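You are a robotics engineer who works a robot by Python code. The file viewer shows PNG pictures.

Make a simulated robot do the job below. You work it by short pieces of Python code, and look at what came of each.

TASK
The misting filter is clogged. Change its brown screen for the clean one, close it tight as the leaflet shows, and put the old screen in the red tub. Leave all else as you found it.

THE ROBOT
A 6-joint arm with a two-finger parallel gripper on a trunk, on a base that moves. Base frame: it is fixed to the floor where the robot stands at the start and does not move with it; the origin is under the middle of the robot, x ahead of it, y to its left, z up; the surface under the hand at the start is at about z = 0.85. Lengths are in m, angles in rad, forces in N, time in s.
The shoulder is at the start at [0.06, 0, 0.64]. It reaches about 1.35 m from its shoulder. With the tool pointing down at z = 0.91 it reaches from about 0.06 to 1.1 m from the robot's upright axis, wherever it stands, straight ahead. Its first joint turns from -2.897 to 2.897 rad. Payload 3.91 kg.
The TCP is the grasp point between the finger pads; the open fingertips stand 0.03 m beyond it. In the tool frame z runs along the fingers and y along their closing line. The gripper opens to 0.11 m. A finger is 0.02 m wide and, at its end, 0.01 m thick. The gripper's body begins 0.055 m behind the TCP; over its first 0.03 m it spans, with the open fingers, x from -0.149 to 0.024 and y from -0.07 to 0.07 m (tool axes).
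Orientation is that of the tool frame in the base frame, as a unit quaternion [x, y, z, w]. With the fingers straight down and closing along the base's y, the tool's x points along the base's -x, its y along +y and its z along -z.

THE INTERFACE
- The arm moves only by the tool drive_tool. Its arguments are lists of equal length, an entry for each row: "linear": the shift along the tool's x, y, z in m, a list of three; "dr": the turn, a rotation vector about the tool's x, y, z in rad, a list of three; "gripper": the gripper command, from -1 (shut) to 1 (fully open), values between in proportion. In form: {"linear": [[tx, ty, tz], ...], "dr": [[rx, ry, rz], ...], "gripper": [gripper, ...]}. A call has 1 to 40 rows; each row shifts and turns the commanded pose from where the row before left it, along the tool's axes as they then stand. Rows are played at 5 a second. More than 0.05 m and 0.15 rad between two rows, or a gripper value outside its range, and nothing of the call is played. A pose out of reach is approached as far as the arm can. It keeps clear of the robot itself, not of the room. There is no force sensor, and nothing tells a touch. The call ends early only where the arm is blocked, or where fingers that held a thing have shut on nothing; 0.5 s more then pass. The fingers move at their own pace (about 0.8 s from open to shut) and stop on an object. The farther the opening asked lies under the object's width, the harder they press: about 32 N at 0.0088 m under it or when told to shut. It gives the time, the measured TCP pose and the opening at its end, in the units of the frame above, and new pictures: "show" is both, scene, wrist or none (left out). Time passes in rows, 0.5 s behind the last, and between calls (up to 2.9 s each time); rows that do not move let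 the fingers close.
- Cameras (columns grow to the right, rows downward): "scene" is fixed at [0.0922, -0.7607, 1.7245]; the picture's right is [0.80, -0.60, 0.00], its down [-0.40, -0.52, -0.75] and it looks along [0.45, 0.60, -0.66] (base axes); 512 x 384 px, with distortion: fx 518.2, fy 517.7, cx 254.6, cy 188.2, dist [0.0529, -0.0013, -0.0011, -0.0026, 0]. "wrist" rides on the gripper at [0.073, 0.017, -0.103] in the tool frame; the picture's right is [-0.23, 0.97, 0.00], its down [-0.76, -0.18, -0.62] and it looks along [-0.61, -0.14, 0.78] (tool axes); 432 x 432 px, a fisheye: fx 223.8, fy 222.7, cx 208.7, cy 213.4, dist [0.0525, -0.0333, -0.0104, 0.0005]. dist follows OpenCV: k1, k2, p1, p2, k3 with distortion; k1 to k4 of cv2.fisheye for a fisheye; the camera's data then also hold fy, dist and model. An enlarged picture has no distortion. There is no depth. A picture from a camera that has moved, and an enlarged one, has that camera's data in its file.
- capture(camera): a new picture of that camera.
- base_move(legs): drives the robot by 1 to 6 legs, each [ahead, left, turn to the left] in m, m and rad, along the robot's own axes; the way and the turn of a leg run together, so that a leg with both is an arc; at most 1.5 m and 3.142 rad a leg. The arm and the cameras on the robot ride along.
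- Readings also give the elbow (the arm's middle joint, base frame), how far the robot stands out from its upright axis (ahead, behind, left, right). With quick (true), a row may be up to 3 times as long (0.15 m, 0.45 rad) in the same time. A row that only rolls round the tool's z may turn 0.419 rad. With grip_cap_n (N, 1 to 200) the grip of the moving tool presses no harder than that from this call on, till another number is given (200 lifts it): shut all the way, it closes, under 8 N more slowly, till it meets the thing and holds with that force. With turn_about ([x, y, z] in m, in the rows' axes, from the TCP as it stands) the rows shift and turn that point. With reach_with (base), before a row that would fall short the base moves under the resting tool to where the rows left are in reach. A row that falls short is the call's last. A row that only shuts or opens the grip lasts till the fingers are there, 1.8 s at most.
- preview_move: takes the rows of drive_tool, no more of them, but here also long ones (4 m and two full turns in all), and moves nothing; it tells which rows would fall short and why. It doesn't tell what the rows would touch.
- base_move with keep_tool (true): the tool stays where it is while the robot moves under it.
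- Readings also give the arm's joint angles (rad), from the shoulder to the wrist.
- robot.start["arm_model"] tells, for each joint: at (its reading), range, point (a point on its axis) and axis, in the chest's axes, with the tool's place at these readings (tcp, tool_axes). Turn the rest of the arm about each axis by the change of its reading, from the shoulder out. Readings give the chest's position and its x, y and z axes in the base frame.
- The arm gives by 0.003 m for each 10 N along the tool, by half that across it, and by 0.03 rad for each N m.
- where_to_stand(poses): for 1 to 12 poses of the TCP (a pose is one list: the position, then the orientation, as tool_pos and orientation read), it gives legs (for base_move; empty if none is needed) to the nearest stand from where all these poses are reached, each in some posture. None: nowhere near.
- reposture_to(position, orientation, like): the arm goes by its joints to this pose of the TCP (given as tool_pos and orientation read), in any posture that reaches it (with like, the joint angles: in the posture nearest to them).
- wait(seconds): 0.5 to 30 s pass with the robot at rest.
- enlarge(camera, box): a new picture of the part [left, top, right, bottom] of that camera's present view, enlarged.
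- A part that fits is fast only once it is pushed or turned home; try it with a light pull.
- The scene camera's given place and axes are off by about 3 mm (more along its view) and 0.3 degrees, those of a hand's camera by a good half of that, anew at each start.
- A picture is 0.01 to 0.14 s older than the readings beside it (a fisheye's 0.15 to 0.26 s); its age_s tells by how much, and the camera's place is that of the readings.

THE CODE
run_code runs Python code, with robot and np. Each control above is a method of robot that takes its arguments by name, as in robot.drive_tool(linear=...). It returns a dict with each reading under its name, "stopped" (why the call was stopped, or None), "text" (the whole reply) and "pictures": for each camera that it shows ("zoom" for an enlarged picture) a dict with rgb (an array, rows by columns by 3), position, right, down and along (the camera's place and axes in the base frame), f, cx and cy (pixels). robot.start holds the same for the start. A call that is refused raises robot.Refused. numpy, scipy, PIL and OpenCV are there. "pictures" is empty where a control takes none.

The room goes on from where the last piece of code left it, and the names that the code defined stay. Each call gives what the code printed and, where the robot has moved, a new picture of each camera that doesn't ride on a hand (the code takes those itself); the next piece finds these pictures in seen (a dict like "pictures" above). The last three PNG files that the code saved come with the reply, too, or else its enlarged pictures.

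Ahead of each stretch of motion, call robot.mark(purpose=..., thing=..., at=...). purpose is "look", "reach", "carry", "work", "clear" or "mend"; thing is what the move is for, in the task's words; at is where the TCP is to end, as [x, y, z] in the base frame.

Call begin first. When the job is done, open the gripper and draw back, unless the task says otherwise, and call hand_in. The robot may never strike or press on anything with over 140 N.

Request:
begin()

```text
The code runs in /workdir/runs/start0.
time_s: 0.0
tool_pos: [0.1962, 0.5606, 1.2049]
orientation: [0.0, 1.0, 0.0, -0.001]
grip_width: 0.11
joint angles: [-1.335, 0.014, 0.0, 1.309, 0.0, 1.817, 1.337]
elbow: [0.0732, 0.0507, 1.2308]
robot x, y, heading: [-0.0036, 0.005, 0.001]
stands out: [0.347, 0.305, 0.631, 0.305]
chest position: [0.0611, 0.0008, 0.6399]
chest axes: [[1.0, 0.0, -0.0014], [0.0, 1.0, -0.002], [0.0014, 0.002, 1.0]]
at 0 s; pictures: scene
```

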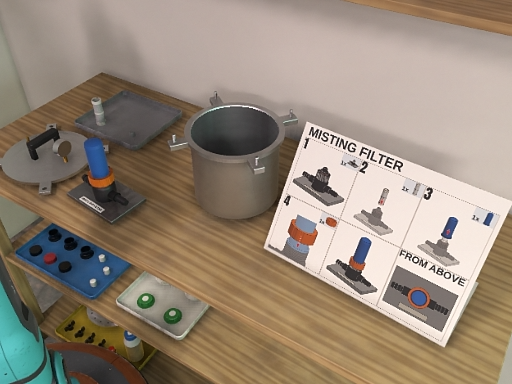

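```python
print({k:v for k,v in robot.start.items() if k not in('pictures','text')})
from PIL import Image
def save(p,name):
    Image.fromarray(p['rgb']).save(name)
def zoom(cam,box,name):
    r=robot.enlarge(camera=cam,box=box); p=r['pictures']['zoom']; save(p,name); return p
z1=zoom('scene',[260,110,512,350],'z1.png')
z2=zoom('scene',[55,125,155,225],'z2.png')
w=robot.capture(camera='wrist'); save(w['pictures']['wrist'],'w.png')
print(z1['rgb'].shape, {k:v for k,v in z1.items() if k!='rgb'})
print({k:v for k,v in w['pictures']['wrist'].items() if k!='rgb'})
```

```text
{'stopped': None, 'time_s': 0.0, 'tool_pos': [0.1962, 0.5606, 1.2049], 'orientation': [0.0, 1.0, 0.0, -0.001], 'grip_width': 0.11, 'joint angles': [-1.335, 0.014, 0.0, 1.309, 0.0, 1.817, 1.337], 'elbow': [0.0732, 0.0507, 1.2308], 'robot x, y, heading': [-0.0036, 0.005, 0.001], 'stands out': [0.347, 0.305, 0.631, 0.305], 'chest position': [0.0611, 0.0008, 0.6399], 'chest axes': [[1.0, 0.0, -0.0014], [0.0, 1.0, -0.002], [0.0014, 0.002, 1.0]], 'arm_model': {'at': [-1.33518, 0.01431, 0.0, 1.309, 0.00035, 1.81602, 1.33605], 'range': [[-2.86234, 2.86234], [-1.46608, 2.05949], [0.0, 0.0], [0.03491, 2.56563], [-2.86234, 2.86234], [-2.00713, 2.00713], [-3.00197, 3.00197]], 'point': [[-0.0007, -0.001, -0.1494], [-0.0009, -0.0013, 0.0006], [-0.0006, 0.0008, 0.1784], [0.011, 0.0507, 0.5928], [0.0478, 0.2046, 0.6809], [0.1319, 0.5552, 0.7729], [0.132, 0.5555, 0.7029]], 'axis': [[0.0014, 0.002, -1.0], [-0.9724, 0.2334, -0.0009], [0.0, 0.0, 0.0], [-0.9724, 0.2334, -0.0009], [0.2259, 0.9422, 0.2473], [-0.9724, 0.2333, -0.0005], [0.0016, 0.0044, -1.0]], 'slides': [False, False, False, False, False, False, False], 'tcp': [0.1322, 0.5561, 0.5679], 'tool_axes': [[-1.0, 0.0007, -0.0016], [0.0007, 1.0, 0.0044], [0.0016, 0.0044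, -1.0]]}}
(384, 512, 3) {'position': array([ 0.0922, -0.7607,  1.7245]), 'right': array([ 0.7983, -0.6023,  0.    ]), 'down': array([-0.3954, -0.5241, -0.7543]), 'along': array([ 0.4543,  0.6021, -0.6566]), 'f': 831.0, 'cx': 92.5, 'cy': 125.2, 'age_s': 0.11}
{'position': array([0.1237, 0.5777, 1.3075]), 'right': array([2.295e-01, 9.733e-01, 3.000e-04]), 'down': array([ 0.7631, -0.1801,  0.6208]), 'along': array([ 0.6042, -0.1423, -0.7841]), 'f': 223.8, 'cx': 208.7, 'cy': 213.4, 'fy': 222.7, 'dist': array([ 0.0525, -0.0333, -0.0104,  0.0005]), 'model': 'fisheye', 'age_s': 0.199}
at 0 s; pictures: z1.png, z2.png, w.png
```

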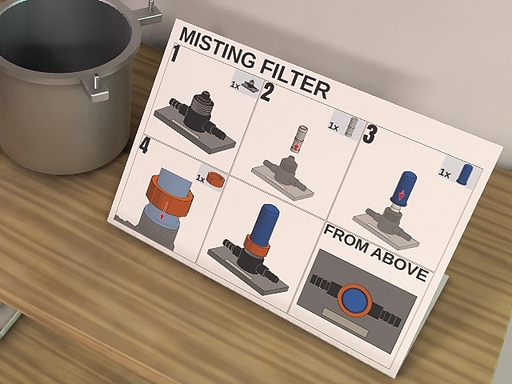

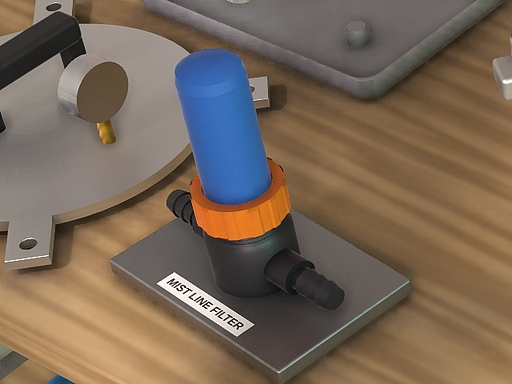

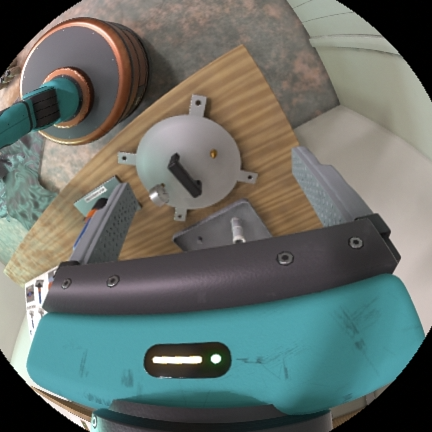

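```python
z=zoom('scene',[290,135,425,240],'z1.png')
z=zoom('scene',[265,190,390,305],'z2.png')
z=zoom('scene',[375,180,505,345],'z3.png')
```

```text
at 0 s; pictures: z1.png, z2.png, z3.png
```

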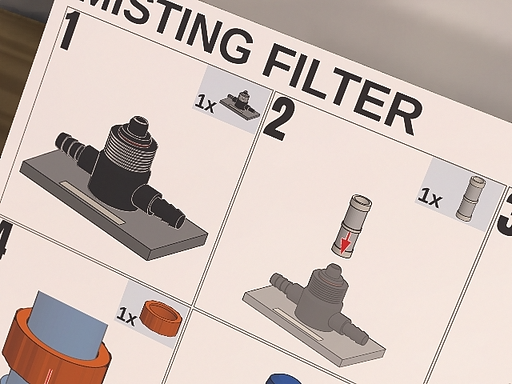

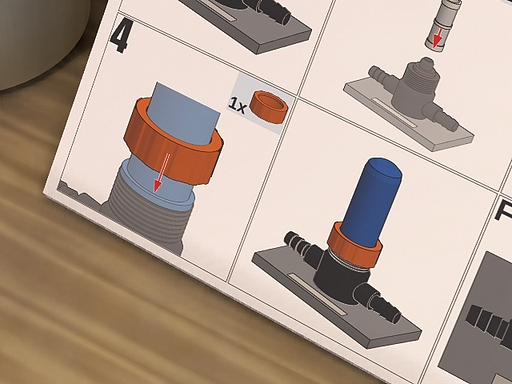

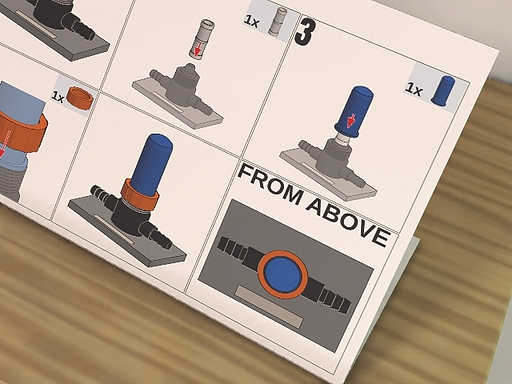

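```python
z=zoom('scene',[65,75,190,160],'z1.png')
z=zoom('scene',[0,210,220,384],'z2.png')
z=zoom('scene',[40,290,170,384],'z3.png')
```

```text
at 0 s; pictures: z1.png, z2.png, z3.png
```

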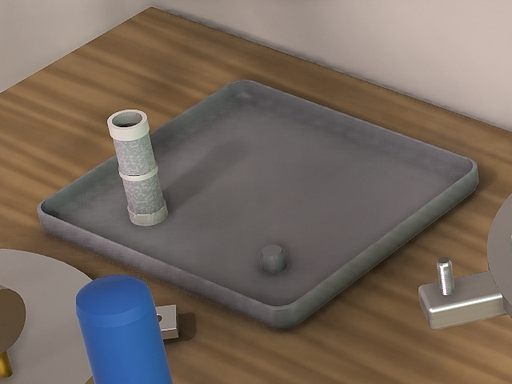

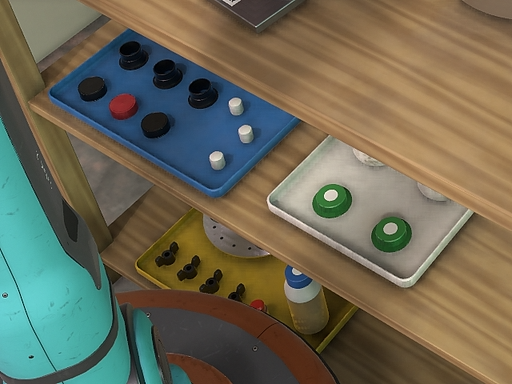

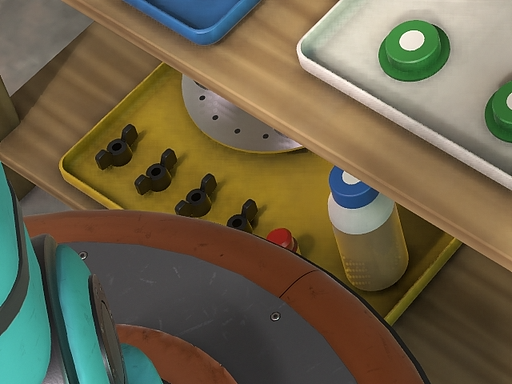

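```python
import cv2
from scipy.spatial.transform import Rotation as R
def up(p,name,s=2):
    Image.fromarray(cv2.resize(p['rgb'],None,fx=s,fy=s,interpolation=cv2.INTER_CUBIC)).save(name)
sc=robot.capture(camera='scene')['pictures']['scene']; up(sc,'z1.png')
print({k:v for k,v in sc.items() if k!='rgb'})
up(w['pictures']['wrist'],'z2.png')
z=zoom('wrist',[0,130,200,340],'z3.png')
```

```text
{'position': array([ 0.0922, -0.7607,  1.7245]), 'right': array([ 0.7983, -0.6023,  0.    ]), 'down': array([-0.3954, -0.5241, -0.7543]), 'along': array([ 0.4543,  0.6021, -0.6566]), 'f': 518.2, 'cx': 254.6, 'cy': 188.2, 'fy': 517.7, 'dist': array([ 0.0529, -0.0013, -0.0011, -0.0026,  0.    ]), 'model': 'radial', 'age_s': 0.11}
at 0 s; pictures: z1.png, z2.png, z3.png
```

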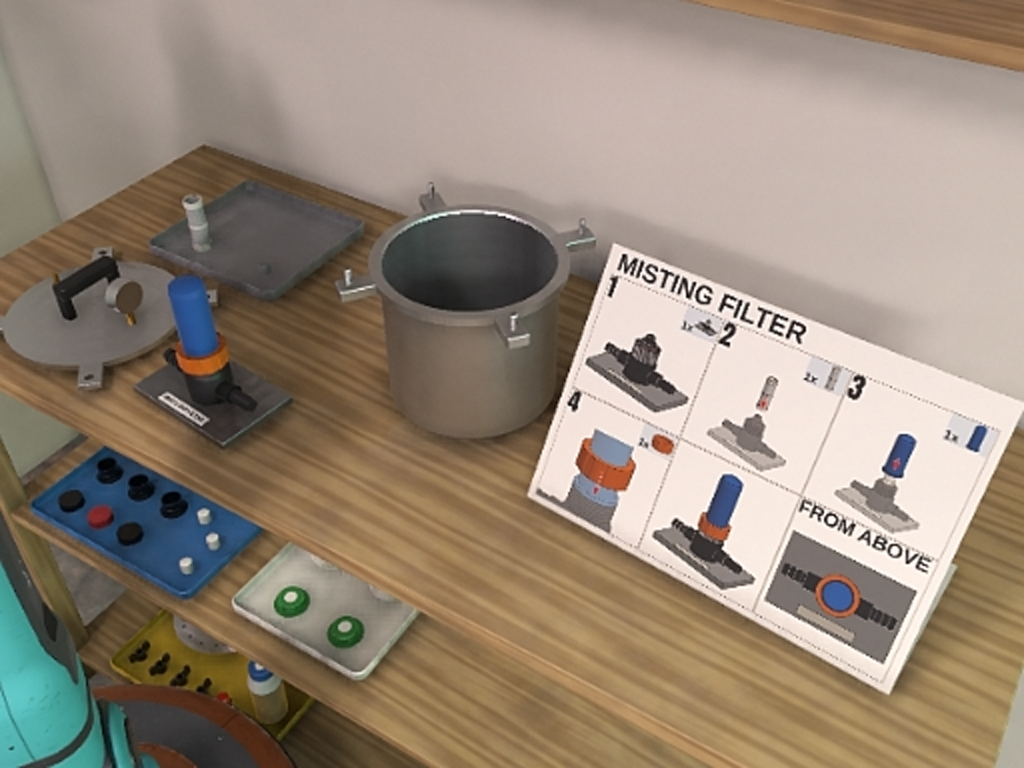

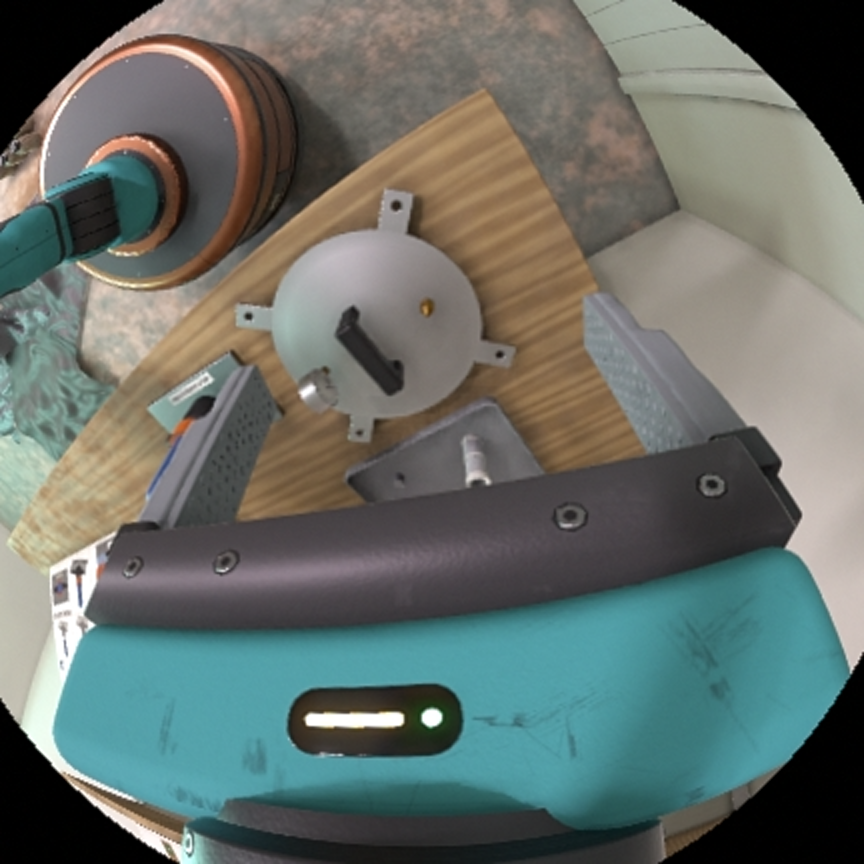

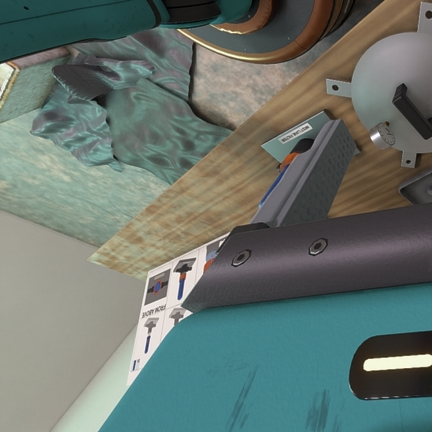

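```python
def ray(p,u,v):
    f=p['f']; fy=p.get('fy',f)
    K=np.array([[f,0,p['cx']],[0,fy,p['cy']],[0,0,1.]])
    pt=np.array([[[u,v]]],float)
    m=p.get('model')
    if m=='fisheye':
        x=(u-p['cx'])/f; y=(v-p['cy'])/fy; td=np.hypot(x,y); k=p['dist']; th=td
        for i in range(50):
            th=th-(th*(1+k[0]*th**2+k[1]*th**4+k[2]*th**6+k[3]*th**8)-td)/(1+3*k[0]*th**2+5*k[1]*th**4+7*k[2]*th**6+9*k[3]*th**8)
        d=np.array([np.sin(th)*x/td,np.sin(th)*y/td,np.cos(th)])
    elif m=='radial':
        n=cv2.undistortPoints(pt,K,np.array(p['dist'],float))[0,0]; d=np.array([n[0],n[1],1])
    else:
        d=np.array([(u-p['cx'])/f,(v-p['cy'])/fy,1])
    D=d[0]*np.array(p['right'])+d[1]*np.array(p['down'])+d[2]*np.array(p['along'])
    return np.array(p['position'],float),D/np.linalg.norm(D)
def proj(p,X):
    X=np.atleast_2d(X)-np.array(p['position'])
    c=np.stack([X@p['right'],X@p['down'],X@p['along']],1)
    f=p['f']; fy=p.get('fy',f); m=p.get('model')
    if m=='fisheye':
        r=np.hypot(c[:,0],c[:,1]); th=np.arctan2(r,c[:,2]);k=p['dist']
        td=th*(1+k[0]*th**2+k[1]*th**4+k[2]*th**6+k[3]*th**8)
        x=c[:,0]/r*td;y=c[:,1]/r*td
    else:
        x=c[:,0]/c[:,2];y=c[:,1]/c[:,2]
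        if m=='radial':
            k1,k2,p1,p2,k3=p['dist'];r2=x*x+y*y;g=1+k1*r2+k2*r2**2+k3*r2**3
            x,y=x*g+2*p1*x*y+p2*(r2+2*x*x),y*g+p1*(r2+2*y*y)+2*p2*x*y
    return np.stack([x*f+p['cx'],y*fy+p['cy']],1)
def onz(p,u,v,z):
    o,d=ray(p,u,v); return o+d*(z-o[2])/d[2]
def tri(*rs):
    A=np.zeros((3,3));b=np.zeros(3)
    for o,d in rs:
        M=np.eye(3)-np.outer(d,d);A+=M;b+=M@o
    X=np.linalg.solve(A,b)
    return X,[round(float(np.linalg.norm(np.cross(X-o,d))),4) for o,d in rs]
np.set_printoptions(precision=4,suppress=True)
w0=w['pictures']['wrist']
for n,a,b in [('screen top',(193/2,201/2),(480/2,484/2)),('peg',(263/2,267/2),(400/2,478/2)),('gauge',(126/2,297/2),(313/2,393/2)),('lidtab',(90/2,379/2),(248/2,316/2)),('plate corner',(222/2,443/2),(148/2,408/2)),('plate corner2',(136/2,386/2),(231/2,352/2))]:
    print(n,tri(ray(sc,*a),ray(w0,*b)))
for n,a in [('table far corner',(205,146)),('front edge',(0,378)),('front edge2',(660,765)),('back edge',(600,285)),('leaflet bl',(530,495)),('leaflet br',(888,692)),('leaflet back',(955,567)),('pot front',(470,435)),('tray',(151,247)),('tray',(272,300)),('tray',(363,232)),('tray',(247,188)),('right edge',(1000,760))]:
    print(n,onz(sc,a[0]/2,a[1]/2,0.85))
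for a in [(484,88),(8,542)]: print(onz(w0,a[0]/2,a[1]/2,0.85))
```

```text
screen top (array([0.5183, 0.5616, 0.9245]), [0.0042, 0.0042])
peg (array([0.5583, 0.4491, 0.852 ]), [0.0016, 0.0016])
gauge (array([0.3541, 0.4076, 0.9133]), [0.0018, 0.0018])
lidtab (array([0.2696, 0.3472, 0.8578]), [0.001, 0.001])
plate corner (array([0.3502, 0.1418, 0.8588]), [0.0012, 0.0012])
plate corner2 (array([0.3095, 0.3039, 0.8544]), [0.0002, 0.0002])
table far corner [0.6441 0.8312 0.85  ]
front edge [0.182  0.4254 0.85  ]
front edge2 [ 0.4862 -0.4629  0.85  ]
back edge [0.9208 0.122  0.85  ]
leaflet bl [ 0.5925 -0.1369  0.85  ]
leaflet br [ 0.7094 -0.5381  0.85  ]
leaflet back [ 0.888  -0.4864  0.85  ]
pot front [ 0.5946 -0.0163  0.85  ]
tray [0.4494 0.5947 0.85  ]
tray [0.5308 0.3705 0.85  ]
tray [0.7215 0.4432 0.85  ]
tray [0.6389 0.6644 0.85  ]
right edge [ 0.7329 -0.6395  0.85  ]
[0.1008 0.6463 0.85  ]
[ 0.6075 -0.6483  0.85  ]
at 0 s; pictures: none, as the robot has not moved
```

```python
z=zoom('wrist',[0,30,110,190],'z1.png')
z=zoom('scene',[170,70,320,190],'z2.png')
z=zoom('wrist',[0,330,120,432],'z3.png')
```

```text
at 0 s; pictures: z1.png, z2.png, z3.png
```

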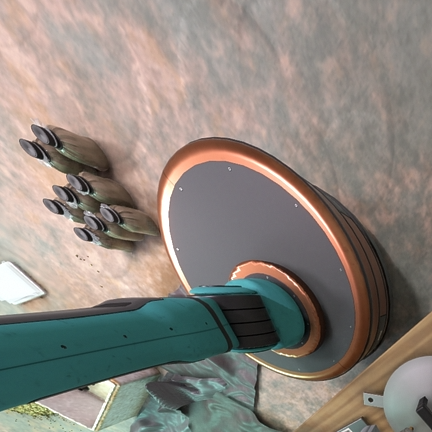

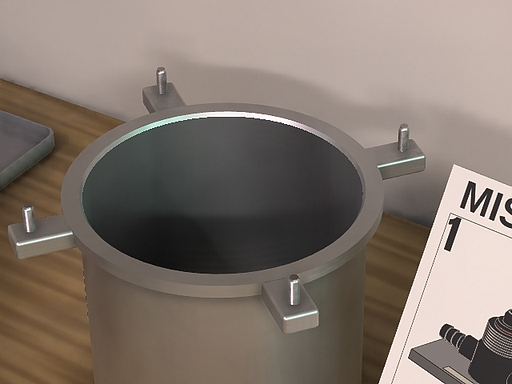

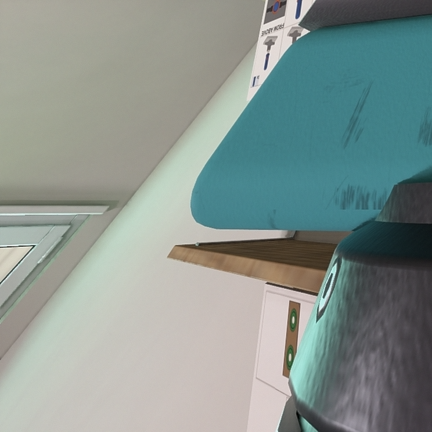

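```python
z=zoom('scene',[130,280,330,384],'z1.png')
z=zoom('scene',[330,0,512,120],'z2.png')
zf=zoom('scene',[62,135,147,205],'z3.png')
```

```text
at 0 s; pictures: z1.png, z2.png, z3.png
```

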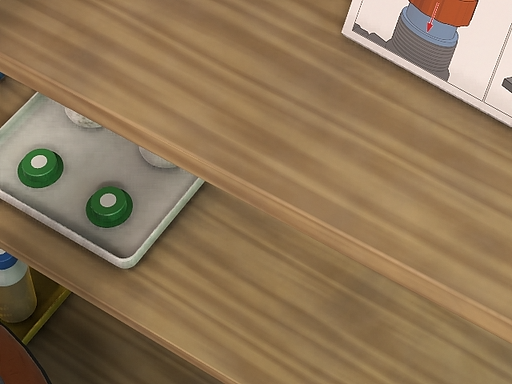

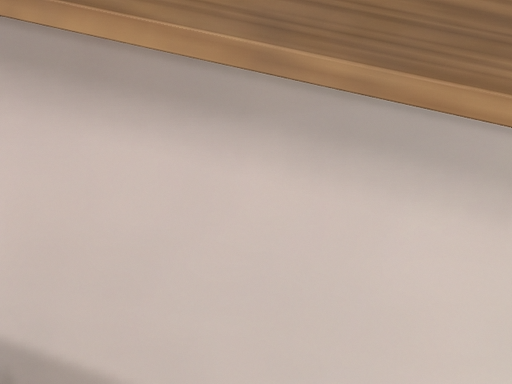

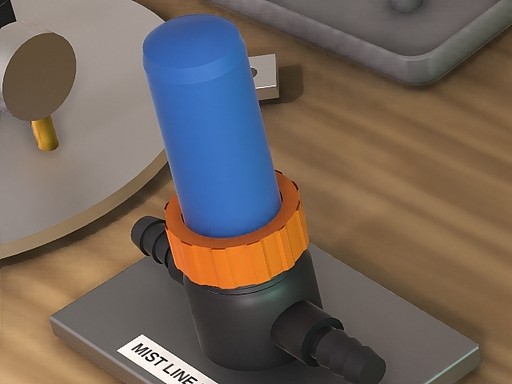

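```python
z=zoom('scene',[180,145,220,175],'z1.png')
print(z['f'])
z=zoom('scene',[255,130,315,200],'z2.png')
zs=zoom('scene',[75,88,135,133],'z3.png')
```

```text
6634.0
at 0 s; pictures: z1.png, z2.png, z3.png
```

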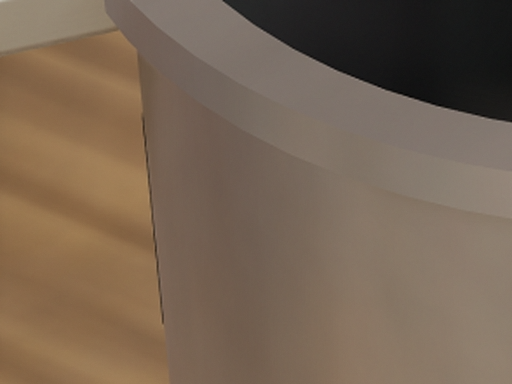

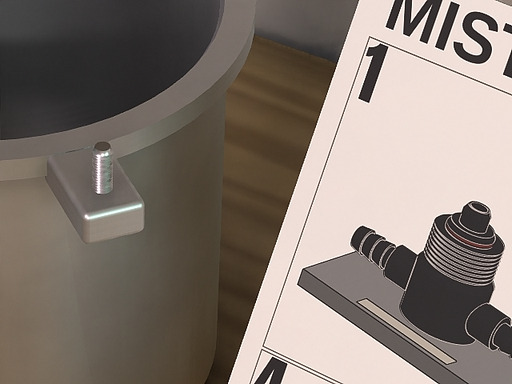

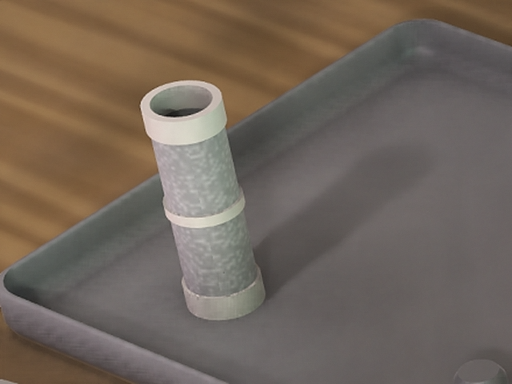

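```python
z=zoom('scene',[288,152,368,212],'z1.png')
z=zoom('scene',[264,205,344,265],'z2.png')
z=zoom('scene',[315,230,400,298],'z3.png')
```

```text
at 0 s; pictures: z1.png, z2.png, z3.png
```

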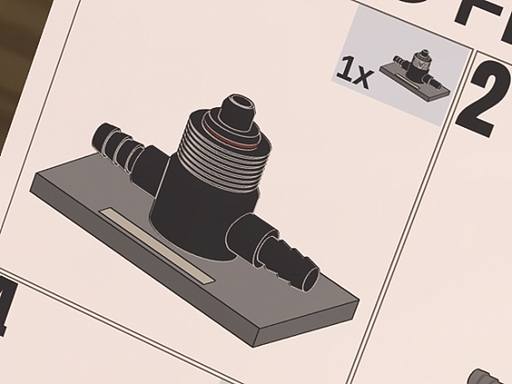

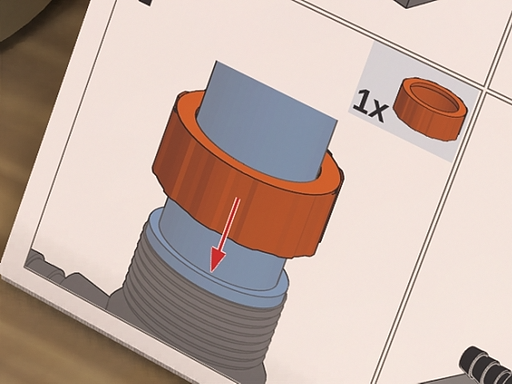

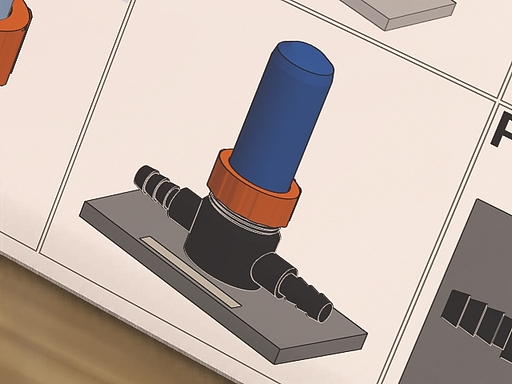

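```python
z=zoom('scene',[345,176,430,240],'z1.png')
z=zoom('scene',[412,206,497,270],'z2.png')
zp=zoom('scene',[100,105,160,150],'z3.png')
```

```text
at 0 s; pictures: z1.png, z2.png, z3.png
```

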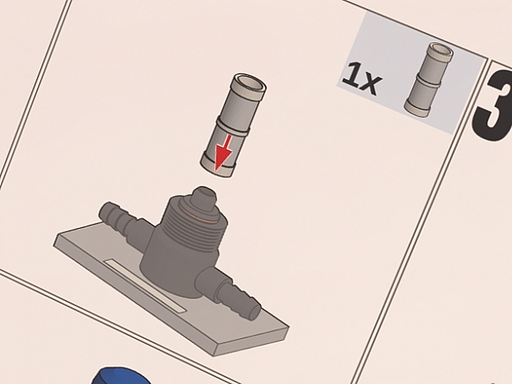

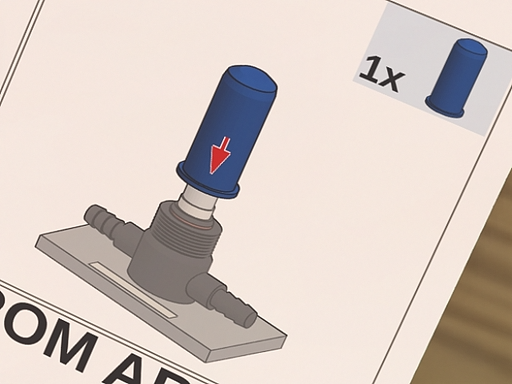

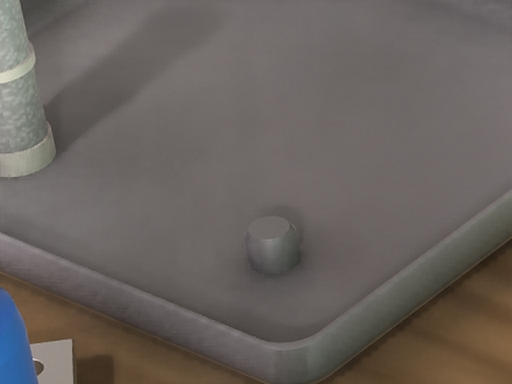

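```python
zf=zoom('scene',[58,132,150,226],'z1.png'); up(zf,'z1.png')
zf2=zoom('scene',[72,134,132,194],'z2.png'); up(zf2,'z2.png')
print(zf['f'],zf2['f'])
zw=zoom('wrist',[60,165,150,255],'z3.png'); up(zw,'z3.png')
```

```text
2122.6 3330.6
at 0 s; pictures: z1.png, z2.png, z3.png
```

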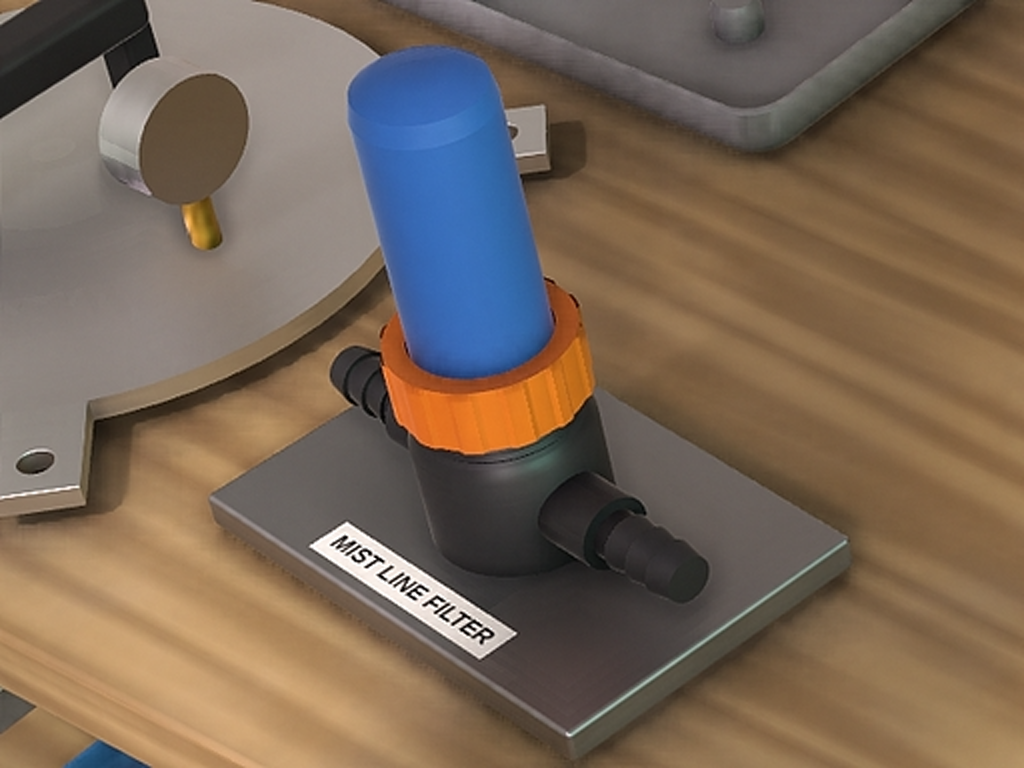

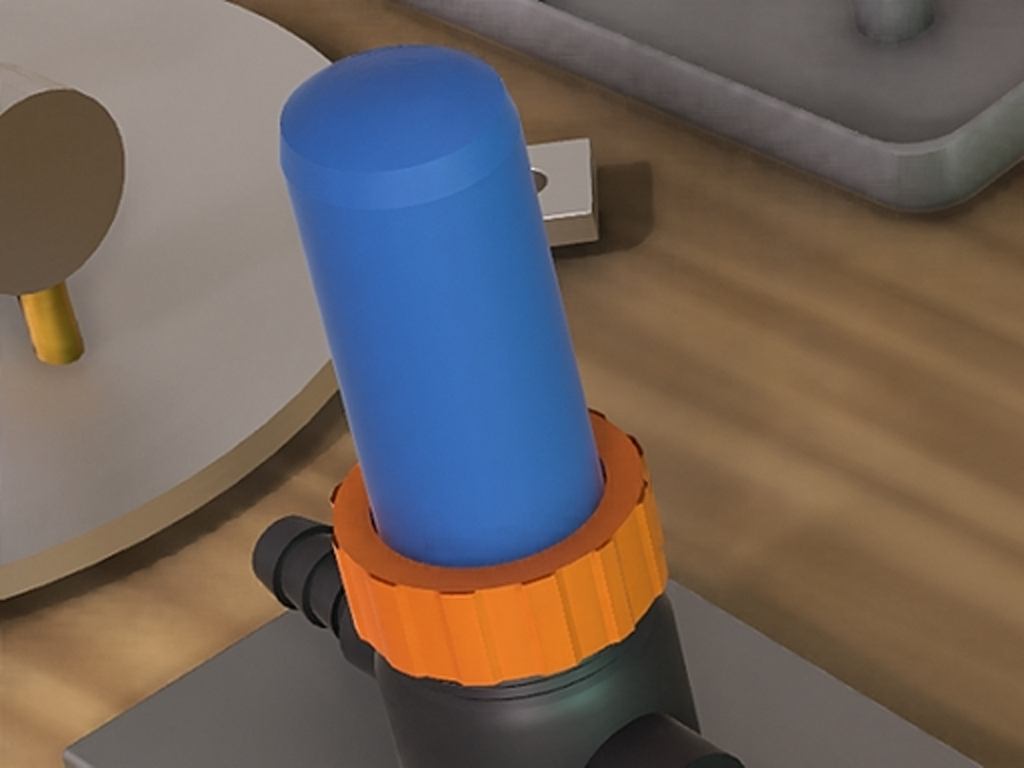

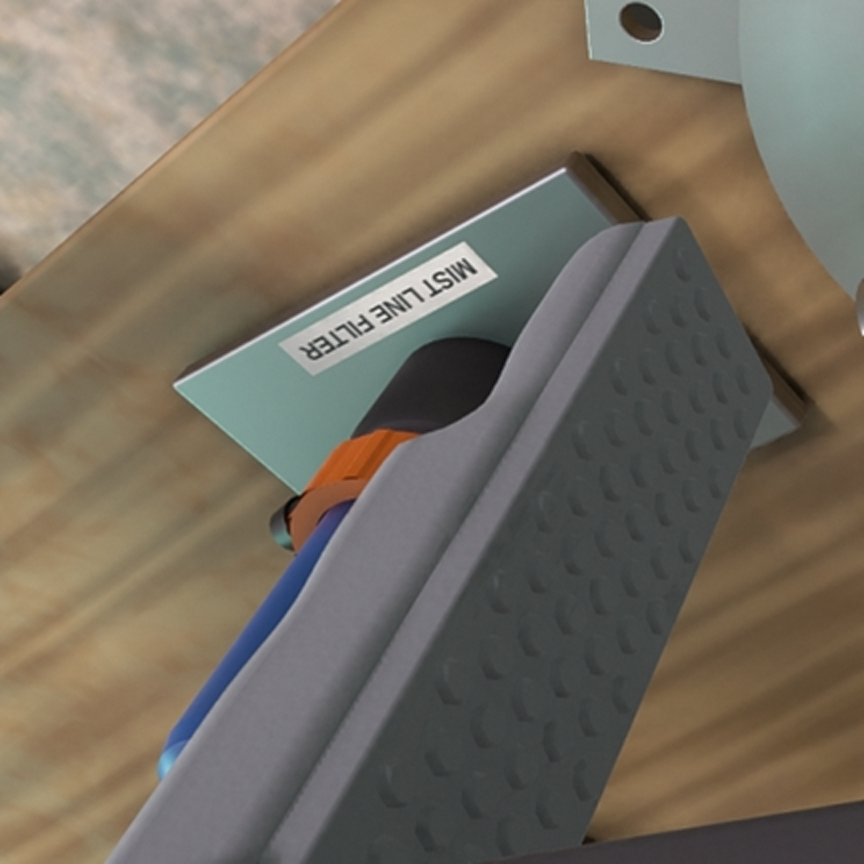

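```python
def h(u,v,s=2): return ((u+.5)/s-.5,(v+.5)/s-.5)
for n,a,b in [('c front right',(571,735),(174,385)),('c front left',(210,498),(566,167)),('label1',(309,547),(465,241)),('label2',(346,521),(498,276)),('label3',(518,633),(311,376)),('label4',(480,659),(279,344))]:
    print(n,tri(ray(zf,*h(*a)),ray(zw,*h(*b))))
for a in [(571,735),(210,498),(849,540)]:
    print(onz(zf,*h(*a),0.862))
from scipy.optimize import least_squares
def circ(c,r,z,n=120):
    t=np.linspace(0,2*np.pi,n); return np.stack([c[0]+r*np.cos(t),c[1]+r*np.sin(t),np.full(n,z)],1)
def overlay(p,curves,name,s=2,col=(0,255,0)):
    im=cv2.resize(p['rgb'],None,fx=s,fy=s,interpolation=cv2.INTER_CUBIC).copy()
    for C in curves:
        q=(proj(p,C)+.5)*s-.5
        for a in q:
            if np.all(np.abs(a)<5000): cv2.circle(im,(int(round(a[0]*16)),int(round(a[1]*16))),12,col,-1,cv2.LINE_AA,4)
    Image.fromarray(im).save(name)
c0=(onz(zf,*h(210,498),0.862)+onz(zf,*h(849,540),0.862))/2; print('centre',c0)
def fitrz(p,pts,c,z0):
    def res(x): return [np.linalg.norm(onz(p,*h(*a),x[1])[:2]-c[:2])-x[0] for a in pts]
    s=least_squares(res,[0.025,z0]); return s.x,np.round(s.fun,4)
print('base',fitrz(zf,[(440,552),(470,571),(510,577),(550,571),(575,560)],c0,.86))
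print('ring top',fitrz(zf2,[(332,500),(345,550),(395,585),(470,593),(555,575),(612,540),(648,485),(635,437),(595,410)],c0,.93))
print('ring bot',fitrz(zf2,[(362,640),(415,675),(490,686),(575,666),(633,630),(667,578)],c0,.91))
print('bowl shoulder',fitrz(zf2,[(290,180),(320,200),(380,210),(440,198),(490,172),(520,130)],c0,1.0))
print('bowl top edge',fitrz(zf2,[(281,120),(300,153),(370,171),(440,160),(490,130),(505,95)],c0,1.0))
```

```text
c front right (array([0.3506, 0.1399, 0.8585]), [0.0012, 0.0012])
c front left (array([0.3077, 0.3039, 0.857 ]), [0.0014, 0.0014])
label1 (array([0.3228, 0.2622, 0.8589]), [0.0016, 0.0016])
label2 (array([0.3363, 0.2659, 0.8595]), [0.0015, 0.0015])
label3 (array([0.3565, 0.1873, 0.8602]), [0.0014, 0.0014])
label4 (array([0.3431, 0.1842, 0.8597]), [0.0016, 0.0016])
[0.3483 0.1356 0.862 ]
[0.305  0.2971 0.862 ]
[0.4521 0.1622 0.862 ]
centre [0.3786 0.2297 0.862 ]
base (array([0.028 , 0.8638]), array([ 0.0001, -0.0002,  0.    ,  0.0002, -0.0001]))
ring top (array([0.029 , 0.9356]), array([ 0.    , -0.0007, -0.0002, -0.0001,  0.0003,  0.0001,  0.0003,
        0.0002,  0.    ]))
ring bot (array([0.0291, 0.9135]), array([ 0.0002, -0.0002,  0.0003, -0.    , -0.0002, -0.0001]))
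bowl shoulder (array([0.0208, 1.0175]), array([-0.0001, -0.0002,  0.0003, -0.0001, -0.0001,  0.0002]))
bowl top edge (array([0.0751, 0.9676]), array([ 0.0147,  0.0024, -0.0101, -0.0114, -0.0034,  0.0079]))
at 0 s; pictures: none, as the robot has not moved
```

```python
AM=robot.start['arm_model']
q0=np.array(AM['at']); PT=np.array(AM['point']); AX=np.array(AM['axis']); RG=np.array(AM['range'])
last=dict(robot.start)
def chest():
    return np.array(last['chest position']),np.array(last['chest axes']).T
def fk(q,full=False):
    Rm=np.eye(3);t=np.zeros(3);pts=[]
    for i in range(7):
        pts.append(Rm@PT[i]+t)
        if i==2: continue
        Ri=R.from_rotvec(AX[i]/np.linalg.norm(AX[i])*(q[i]-q0[i])).as_matrix()
        t=t+Rm@(PT[i]-Ri@PT[i]);Rm=Rm@Ri
    cp,cR=chest()
    p=cR@(Rm@np.array(AM['tcp'])+t)+cp; Rt=cR@Rm@np.array(AM['tool_axes']).T
    if full: return p,Rt,np.array([cR@a+cp for a in pts])
    return p,Rt
idx=[0,1,3,4,5,6]
def ik(p,Rt,qi):
    q=np.array(qi,float)
    def res(x):
        q[idx]=x; a,b=fk(q); return np.r_[a-p,0.3*R.from_matrix(b@Rt.T).as_rotvec()]
    s=least_squares(res,q[idx].copy()); q[idx]=s.x
    return q.copy(),np.linalg.norm(s.fun)
def Rtool(alpha,theta):
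    # alpha: side on which the hand leans (deg, azimuth seen from the TCP); theta: lean from the vertical
    a=np.radians(alpha);t=np.radians(theta)
    hd=-np.array([np.cos(a),np.sin(a),0]);Z=np.array([0,0,1.])
    z=np.sin(t)*hd-np.cos(t)*Z;x=np.cos(t)*hd+np.sin(t)*Z
    return np.stack([x,np.cross(z,x),z],1)
print(fk(q0,True))
F=np.array([0.380,0.233,0.923])
for th in (40,):
    for rng in (range(0,-181,-20),range(0,221,20)):
        q=q0.copy()
        for al in rng:
            Rt=Rtool(al,th); q,e=ik(F-0.018*Rt[:,2],Rt,q); print(al,q,round(e,4),fk(q,True)[2][[3,5]].round(3).tolist())
zpot=zoom('scene',[160,85,310,225],'z1.png'); up(zpot,'z1.png')
print(proj(sc,[[0.36,0.30,1.17],[0.36,0.30,1.3],[0.5,0.25,1.25]]))
```

```text
(array([0.1941, 0.558 , 1.2065]), array([[-1.    ,  0.0007,  0.0002],
       [ 0.0007,  1.    ,  0.0024],
       [-0.0002,  0.0024, -1.    ]]), array([[ 0.0602, -0.0005,  0.4905],
       [ 0.0602, -0.0005,  0.6405],
       [ 0.0607,  0.002 ,  0.8183],
       [ 0.0729,  0.0527,  1.2326],
       [ 0.1099,  0.2068,  1.3203],
       [ 0.1941,  0.5575,  1.4115],
       [ 0.1941,  0.5577,  1.3415]]))
0 [-0.4668 -0.098   0.      2.0131  0.3062  1.8565  0.4573] 0.0 [[0.049, -0.006, 1.235], [0.523, 0.233, 1.094]]
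-20 [-0.3853 -0.146   0.      2.0587  0.4545  1.7647  0.699 ] 0.0 [[0.023, -0.016, 1.234], [0.515, 0.184, 1.094]]
-40 [-0.3176 -0.2124  0.      2.1176  0.5795  1.6394  0.9353] 0.0 [[-0.016, -0.025, 1.23], [0.49, 0.141, 1.094]]
-60 [-0.2721 -0.2942  0.      2.1835  0.6751  1.4827  1.177 ] 0.0 [[-0.063, -0.035, 1.221], [0.452, 0.109, 1.094]]
-80 [-0.2614 -0.3862  0.      2.2491  0.7286  1.2933  1.4444] 0.0 [[-0.114, -0.047, 1.207], [0.405, 0.092, 1.094]]
-100 [-0.3031 -0.4786  0.      2.3061  0.7086  1.0699  1.7746] 0.0 [[-0.161, -0.07, 1.188], [0.355, 0.092, 1.094]]
-120 [-0.4148 -0.5545  0.      2.3467  0.5401  0.8313  2.246 ] 0.0 [[-0.19, -0.11, 1.169], [0.308, 0.109, 1.094]]
-140 [-0.5922 -0.5915  0.      2.3645  0.1088  0.6763  2.9754] 0.0 [[-0.182, -0.164, 1.158], [0.27, 0.141, 1.094]]
-160 [-0.7835 -0.5747  0.      2.3565 -0.4074  0.7517  3.7885] 0.0 [[-0.141, -0.201, 1.163], [0.245, 0.184, 1.094]]
-180 [-0.9235 -0.5111  0.      2.3242 -0.6674  0.9764  4.3492] 0.0 [[-0.09, -0.2, 1.18], [0.237, 0.233, 1.094]]
0 [-0.4668 -0.098   0.      2.0131  0.3062  1.8565  0.4573] 0.0 [[0.049, -0.006, 1.235], [0.523, 0.233, 1.094]]
20 [-0.556  -0.0702  0.      1.9856  0.1405  1.9108  0.2067] 0.0 [[0.064, 0.002, 1.235], [0.515, 0.282, 1.094]]
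40 [-0.6484 -0.0636  0.      1.9789 -0.034   1.9238 -0.0498] 0.0 [[0.067, 0.005, 1.235], [0.49, 0.325, 1.094]]
60 [-0.7401 -0.0785  0.      1.9939 -0.2064  1.8944 -0.3048] 0.0 [[0.06, -0.001, 1.235], [0.452, 0.357, 1.094]]
80 [-0.8269 -0.1142  0.      2.0289 -0.3662  1.8251 -0.552 ] 0.0 [[0.046, -0.016, 1.235], [0.405, 0.374, 1.094]]
100 [-0.9038 -0.1696  0.      2.0803 -0.506   1.7199 -0.7908] 0.0 [[0.026, -0.043, 1.233], [0.355, 0.374, 1.094]]
120 [-0.9641 -0.2424  0.      2.1427 -0.6205  1.5824 -1.0274] 0.0 [[0.005, -0.081, 1.227], [0.308, 0.357, 1.094]]
140 [-0.9979 -0.329   0.      2.2094 -0.702   1.4133 -1.276 ] 0.0 [[-0.02, -0.125, 1.216], [0.27, 0.325, 1.094]]
160 [-0.9906 -0.4226  0.      2.2726 -0.7324  1.2105 -1.5618] 0.0 [[-0.05, -0.169, 1.2], [0.245, 0.282, 1.094]]
180 [-0.9235 -0.5111  0.      2.3242 -0.6674  0.9764 -1.934 ] 0.0 [[-0.09, -0.2, 1.18], [0.237, 0.233, 1.094]]
200 [-0.7835 -0.5747  0.      2.3565 -0.4074  0.7517 -2.4947] 0.0 [[-0.141, -0.201, 1.163], [0.245, 0.184, 1.094]]
220 [-0.5922 -0.5915  0.      2.3645  0.1088  0.6763 -3.3078] 0.0 [[-0.182, -0.164, 1.158], [0.27, 0.141, 1.094]]
[[ 56.0031  74.5643]
 [ 38.558   14.892 ]
 [120.2654  30.5353]]
at 0 s; pictures: z1.png
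```

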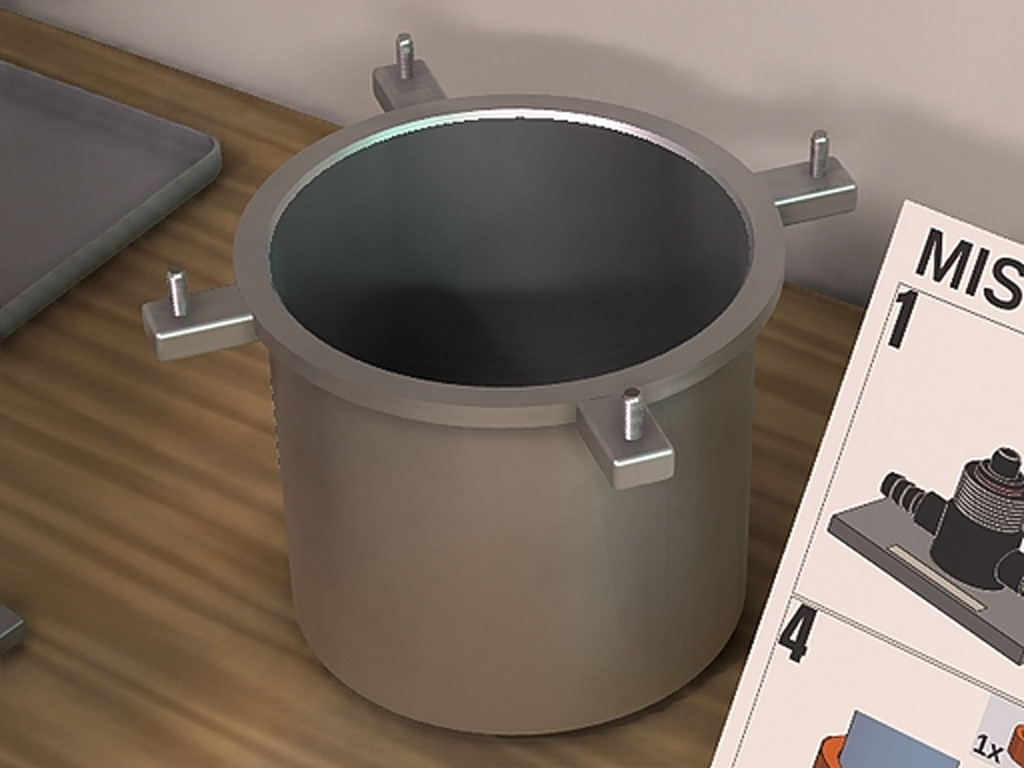

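```python
def fitc(p,pts,z):
    P=np.array([onz(p,*h(*a),z)[:2] for a in pts])
    s=least_squares(lambda x:np.linalg.norm(P-x[:2],axis=1)-x[2],np.r_[P.mean(0),0.05]); return s.x,np.abs(s.fun).max()
pc,e=fitc(zpot,[(305,645),(350,693),(420,725),(520,738),(620,720),(700,675),(738,625)],0.853); print(pc,e)
print(fitrz(zpot,[(233,255),(270,345),(380,400),(500,408),(700,360),(786,250),(700,135),(510,94),(330,135)],pc,1.05))
for z in (1.04,1.05,1.06): print(z,fitc(zpot,[(233,255),(270,335),(380,392),(500,408),(700,360),(786,250),(700,135),(510,94),(330,135)],z),[onz(zpot,*h(*a),z)[:2] for a in [(143,305),(157,338),(640,460),(850,175),(400,65)]])
for z in (1.3,1.35,1.4,1.45): print(z,onz(sc,350,0,z),onz(sc,511,25,z))
```

```text
[0.6529 0.06   0.106 ] 0.00027270153890206206
(array([0.1163, 1.0413]), array([-0.0012,  0.0022,  0.0024, -0.0022, -0.0017,  0.0006,  0.0003,
        0.0002, -0.0006]))
1.04 (array([0.6551, 0.0622, 0.1158]), np.float64(0.0008071762185694886)) [array([0.5082, 0.1143]), array([0.5013, 0.091 ]), array([ 0.6094, -0.0886]), array([0.8019, 0.0132]), array([0.6965, 0.2072])]
1.05 (array([0.6469, 0.0501, 0.1141]), np.float64(0.0007953840164271198)) [array([0.5021, 0.1015]), array([0.4953, 0.0786]), array([ 0.6018, -0.0984]), array([0.7916, 0.0019]), array([0.6876, 0.193 ])]
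1.06 (array([0.6386, 0.0381, 0.1124]), np.float64(0.0007835918144497717)) [array([0.496 , 0.0887]), array([0.4894, 0.0662]), array([ 0.5942, -0.1082]), array([ 0.7812, -0.0094]), array([0.6788, 0.1789])]
1.3 [ 0.9116 -0.0098  1.3   ] [ 1.0626 -0.2881  1.3   ]
1.35 [ 0.8151 -0.0982  1.35  ] [ 0.9483 -0.3438  1.35  ]
1.4 [ 0.7186 -0.1867  1.4   ] [ 0.834  -0.3994  1.4   ]
1.45 [ 0.6221 -0.2751  1.45  ] [ 0.7197 -0.4551  1.45  ]
at 0 s; pictures: none, as the robot has not moved
```

```python
from scipy.spatial.transform import Slerp
from scipy.interpolate import CubicSpline
cmd={'p':np.array(last['tool_pos']),'R':R.from_quat(last['orientation']).as_matrix(),'g':1.0}
def gw(w): return float(np.clip(w/0.11*2-1,-1,1))
def rows_for(poses):
    p,Rm=cmd['p'].copy(),cmd['R'].copy();L=[];D=[];G=[]
    for (a,b,g) in poses:
        L.append((Rm.T@(a-p)).tolist());D.append(R.from_matrix(Rm.T@b).as_rotvec().tolist());G.append(float(g));p,Rm=a,b
    return L,D,G
def report(r):
    Rm=R.from_quat(r['orientation']).as_matrix()
    print('t',r['time_s'],'stopped',r['stopped'],'pos',r['tool_pos'],'err mm',np.round((np.array(r['tool_pos'])-cmd['p'])*1000,1),'rot err deg',np.round(np.degrees(R.from_matrix(Rm@cmd['R'].T).as_rotvec()),2),'w',r['grip_width'],'q',r['joint angles'])
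def play(poses,**kw):
    global last
    for i in range(0,len(poses),40):
        ch=poses[i:i+40];L,D,G=rows_for(ch)
        r=robot.drive_tool(linear=L,dr=D,gripper=G,**kw);last=r
        cmd.update(p=np.array(ch[-1][0]),R=ch[-1][1],g=ch[-1][2]);report(r)
        if r['stopped']: print(r['text']);break
    return r
def timed(fn,v=0.04,wv=0.12,nmin=2,ramp=2.0):
    # fn(s)->(p,R,g), s in 0..1; even pace with eased ends
    S=np.linspace(0,1,401);Q=[fn(s) for s in S]
    c=np.r_[0,np.cumsum([max(np.linalg.norm(b[0]-a[0])/v,R.from_matrix(a[1].T@b[1]).magnitude()/wv,1e-9) for a,b in zip(Q,Q[1:])])]
    n=max(nmin,int(np.ceil(c[-1]+ramp)));ra=min(ramp,n/2)
    t=np.linspace(0,n,n*50+1);vel=np.minimum(1,np.minimum(t,n-t)/ra);d=np.r_[0,np.cumsum((vel[1:]+vel[:-1])/2)];d/=d[-1]
    return [fn(float(np.interp(d[50*k]*c[-1],c,S))) for k in range(1,n+1)]
def line(p,Rt=None,g=None,**kw):
    p0,R0,g0=cmd['p'].copy(),cmd['R'].copy(),cmd['g'];p=np.array(p,float)
    Rt=R0 if Rt is None else Rt;g=g0 if g is None else g
    sl=Slerp([0,1],R.from_matrix([R0,Rt]))
    return timed(lambda s:(p0+(p-p0)*s,sl(s).as_matrix(),g0+(g-g0)*s),**kw)
def wcap(name='w.png'):
    p=robot.capture(camera='wrist')['pictures']['wrist'];up(p,name);return p
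robot.mark(purpose='reach',thing='ring nut of the misting filter',at=[0.392,0.233,0.937])
P=line([0.43,0.29,1.15],Rtool(0,0));print(len(P))
r=play(P)
w1=wcap('z1.png')
zh=zoom('scene',[0,0,220,165],'z2.png');up(zh,'z2.png')
```

```text
12
t 3.6 stopped None pos [0.4287, 0.2899, 1.1508] err mm [-1.3 -0.1  0.8] rot err deg [0.   0.11 0.  ] w 0.11 q [-0.667, -0.192, 0.0, 1.614, 0.0, 1.719, 0.667]
at 4 s; pictures: scene, z1.png, z2.png
```

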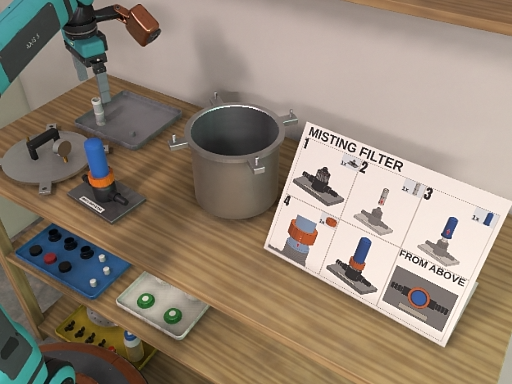

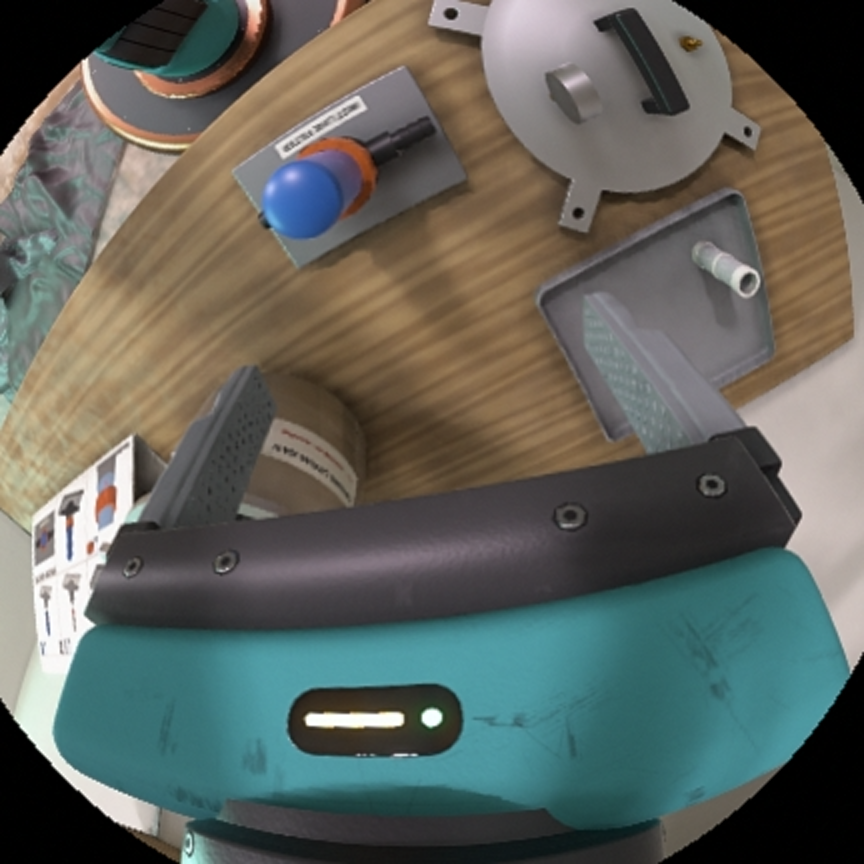

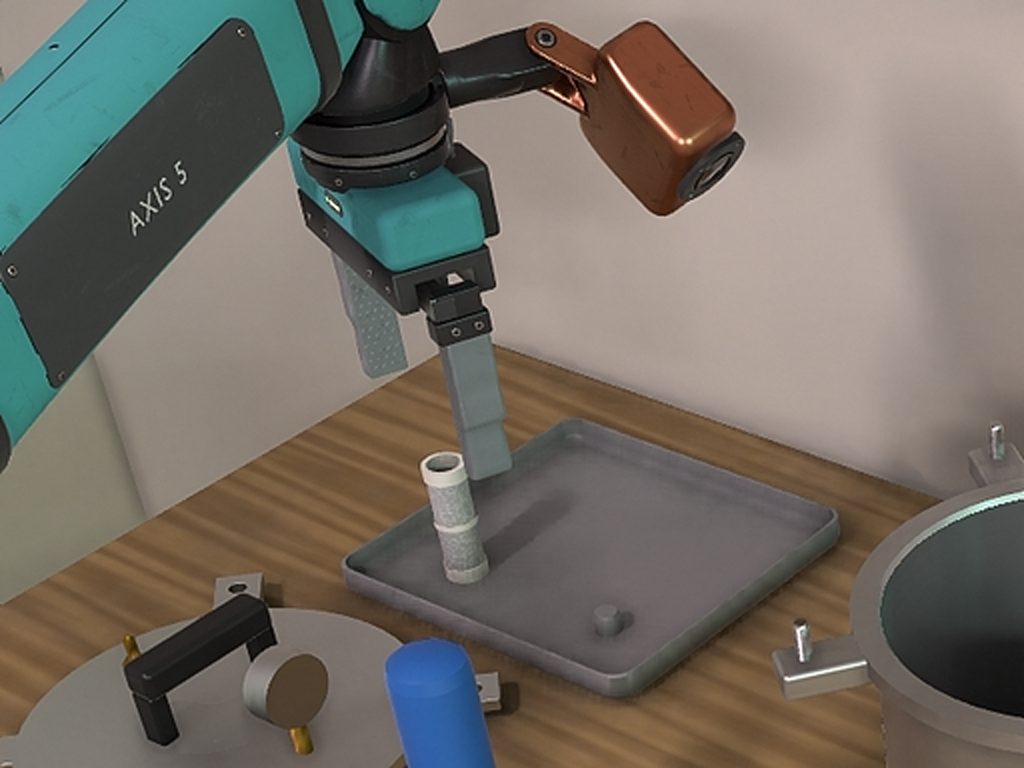

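```python
def ortho(p,z=0.85,x0=0,x1=1.2,y0=-0.8,y1=1.0,res=0.002):
    xs=np.arange(x1,x0,-res);ys=np.arange(y1,y0,-res)
    X,Y=np.meshgrid(xs,ys,indexing='ij');Pw=np.stack([X.ravel(),Y.ravel(),np.full(X.size,z)],1)
    q=proj(p,Pw).astype(np.float32)
    im=cv2.remap(p['rgb'],q[:,0].reshape(X.shape),q[:,1].reshape(X.shape),cv2.INTER_LINEAR)
    for x in np.arange(np.ceil(x0*10)/10,x1,0.1):
        for y in np.arange(np.ceil(y0*10)/10,y1,0.1): cv2.circle(im,(int((y1-y)/res),int((x1-x)/res)),1,(0,255,0),-1)
        cv2.putText(im,'%.1f'%x,(0,int((x1-x)/res)),0,0.35,(255,255,0))
    for y in np.arange(np.ceil(y0*10)/10,y1,0.1): cv2.putText(im,'%.1f'%y,(int((y1-y)/res)-8,10),0,0.35,(255,255,0))
    return im
Image.fromarray(np.vstack([ortho(sc),ortho(w1)])).save('z1.png')
z=zoom('wrist',[40,170,240,300],'z2.png');up(z,'z2.png')
def toolpts(P,r=None):
    r=last if r is None else r
    return np.array(r['tool_pos'])+np.atleast_2d(P)@R.from_quat(r['orientation']).as_matrix().T
def box(lo,hi,n=15):
    out=[]
    for ax in range(3):
        o=[i for i in range(3) if i!=ax]
        for a in (lo[o[0]],hi[o[0]]):
            for b in (lo[o[1]],hi[o[1]]):
                Q=np.zeros((n,3));Q[:,ax]=np.linspace(lo[ax],hi[ax],n);Q[:,o[0]]=a;Q[:,o[1]]=b;out.append(Q)
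    return np.vstack(out)
zh=zoom('scene',[30,0,180,112],'z3.png')
overlay(zh,[toolpts(box([-0.024,-0.07,-0.085],[0.024,0.07,-0.055])),toolpts([[0.073,0.017,-0.103]]),toolpts(box([-0.01,-0.065,-0.055],[0.01,-0.055,0.03]))],'z3.png')
```

```text
at 4 s; pictures: z1.png, z2.png, z3.png
```

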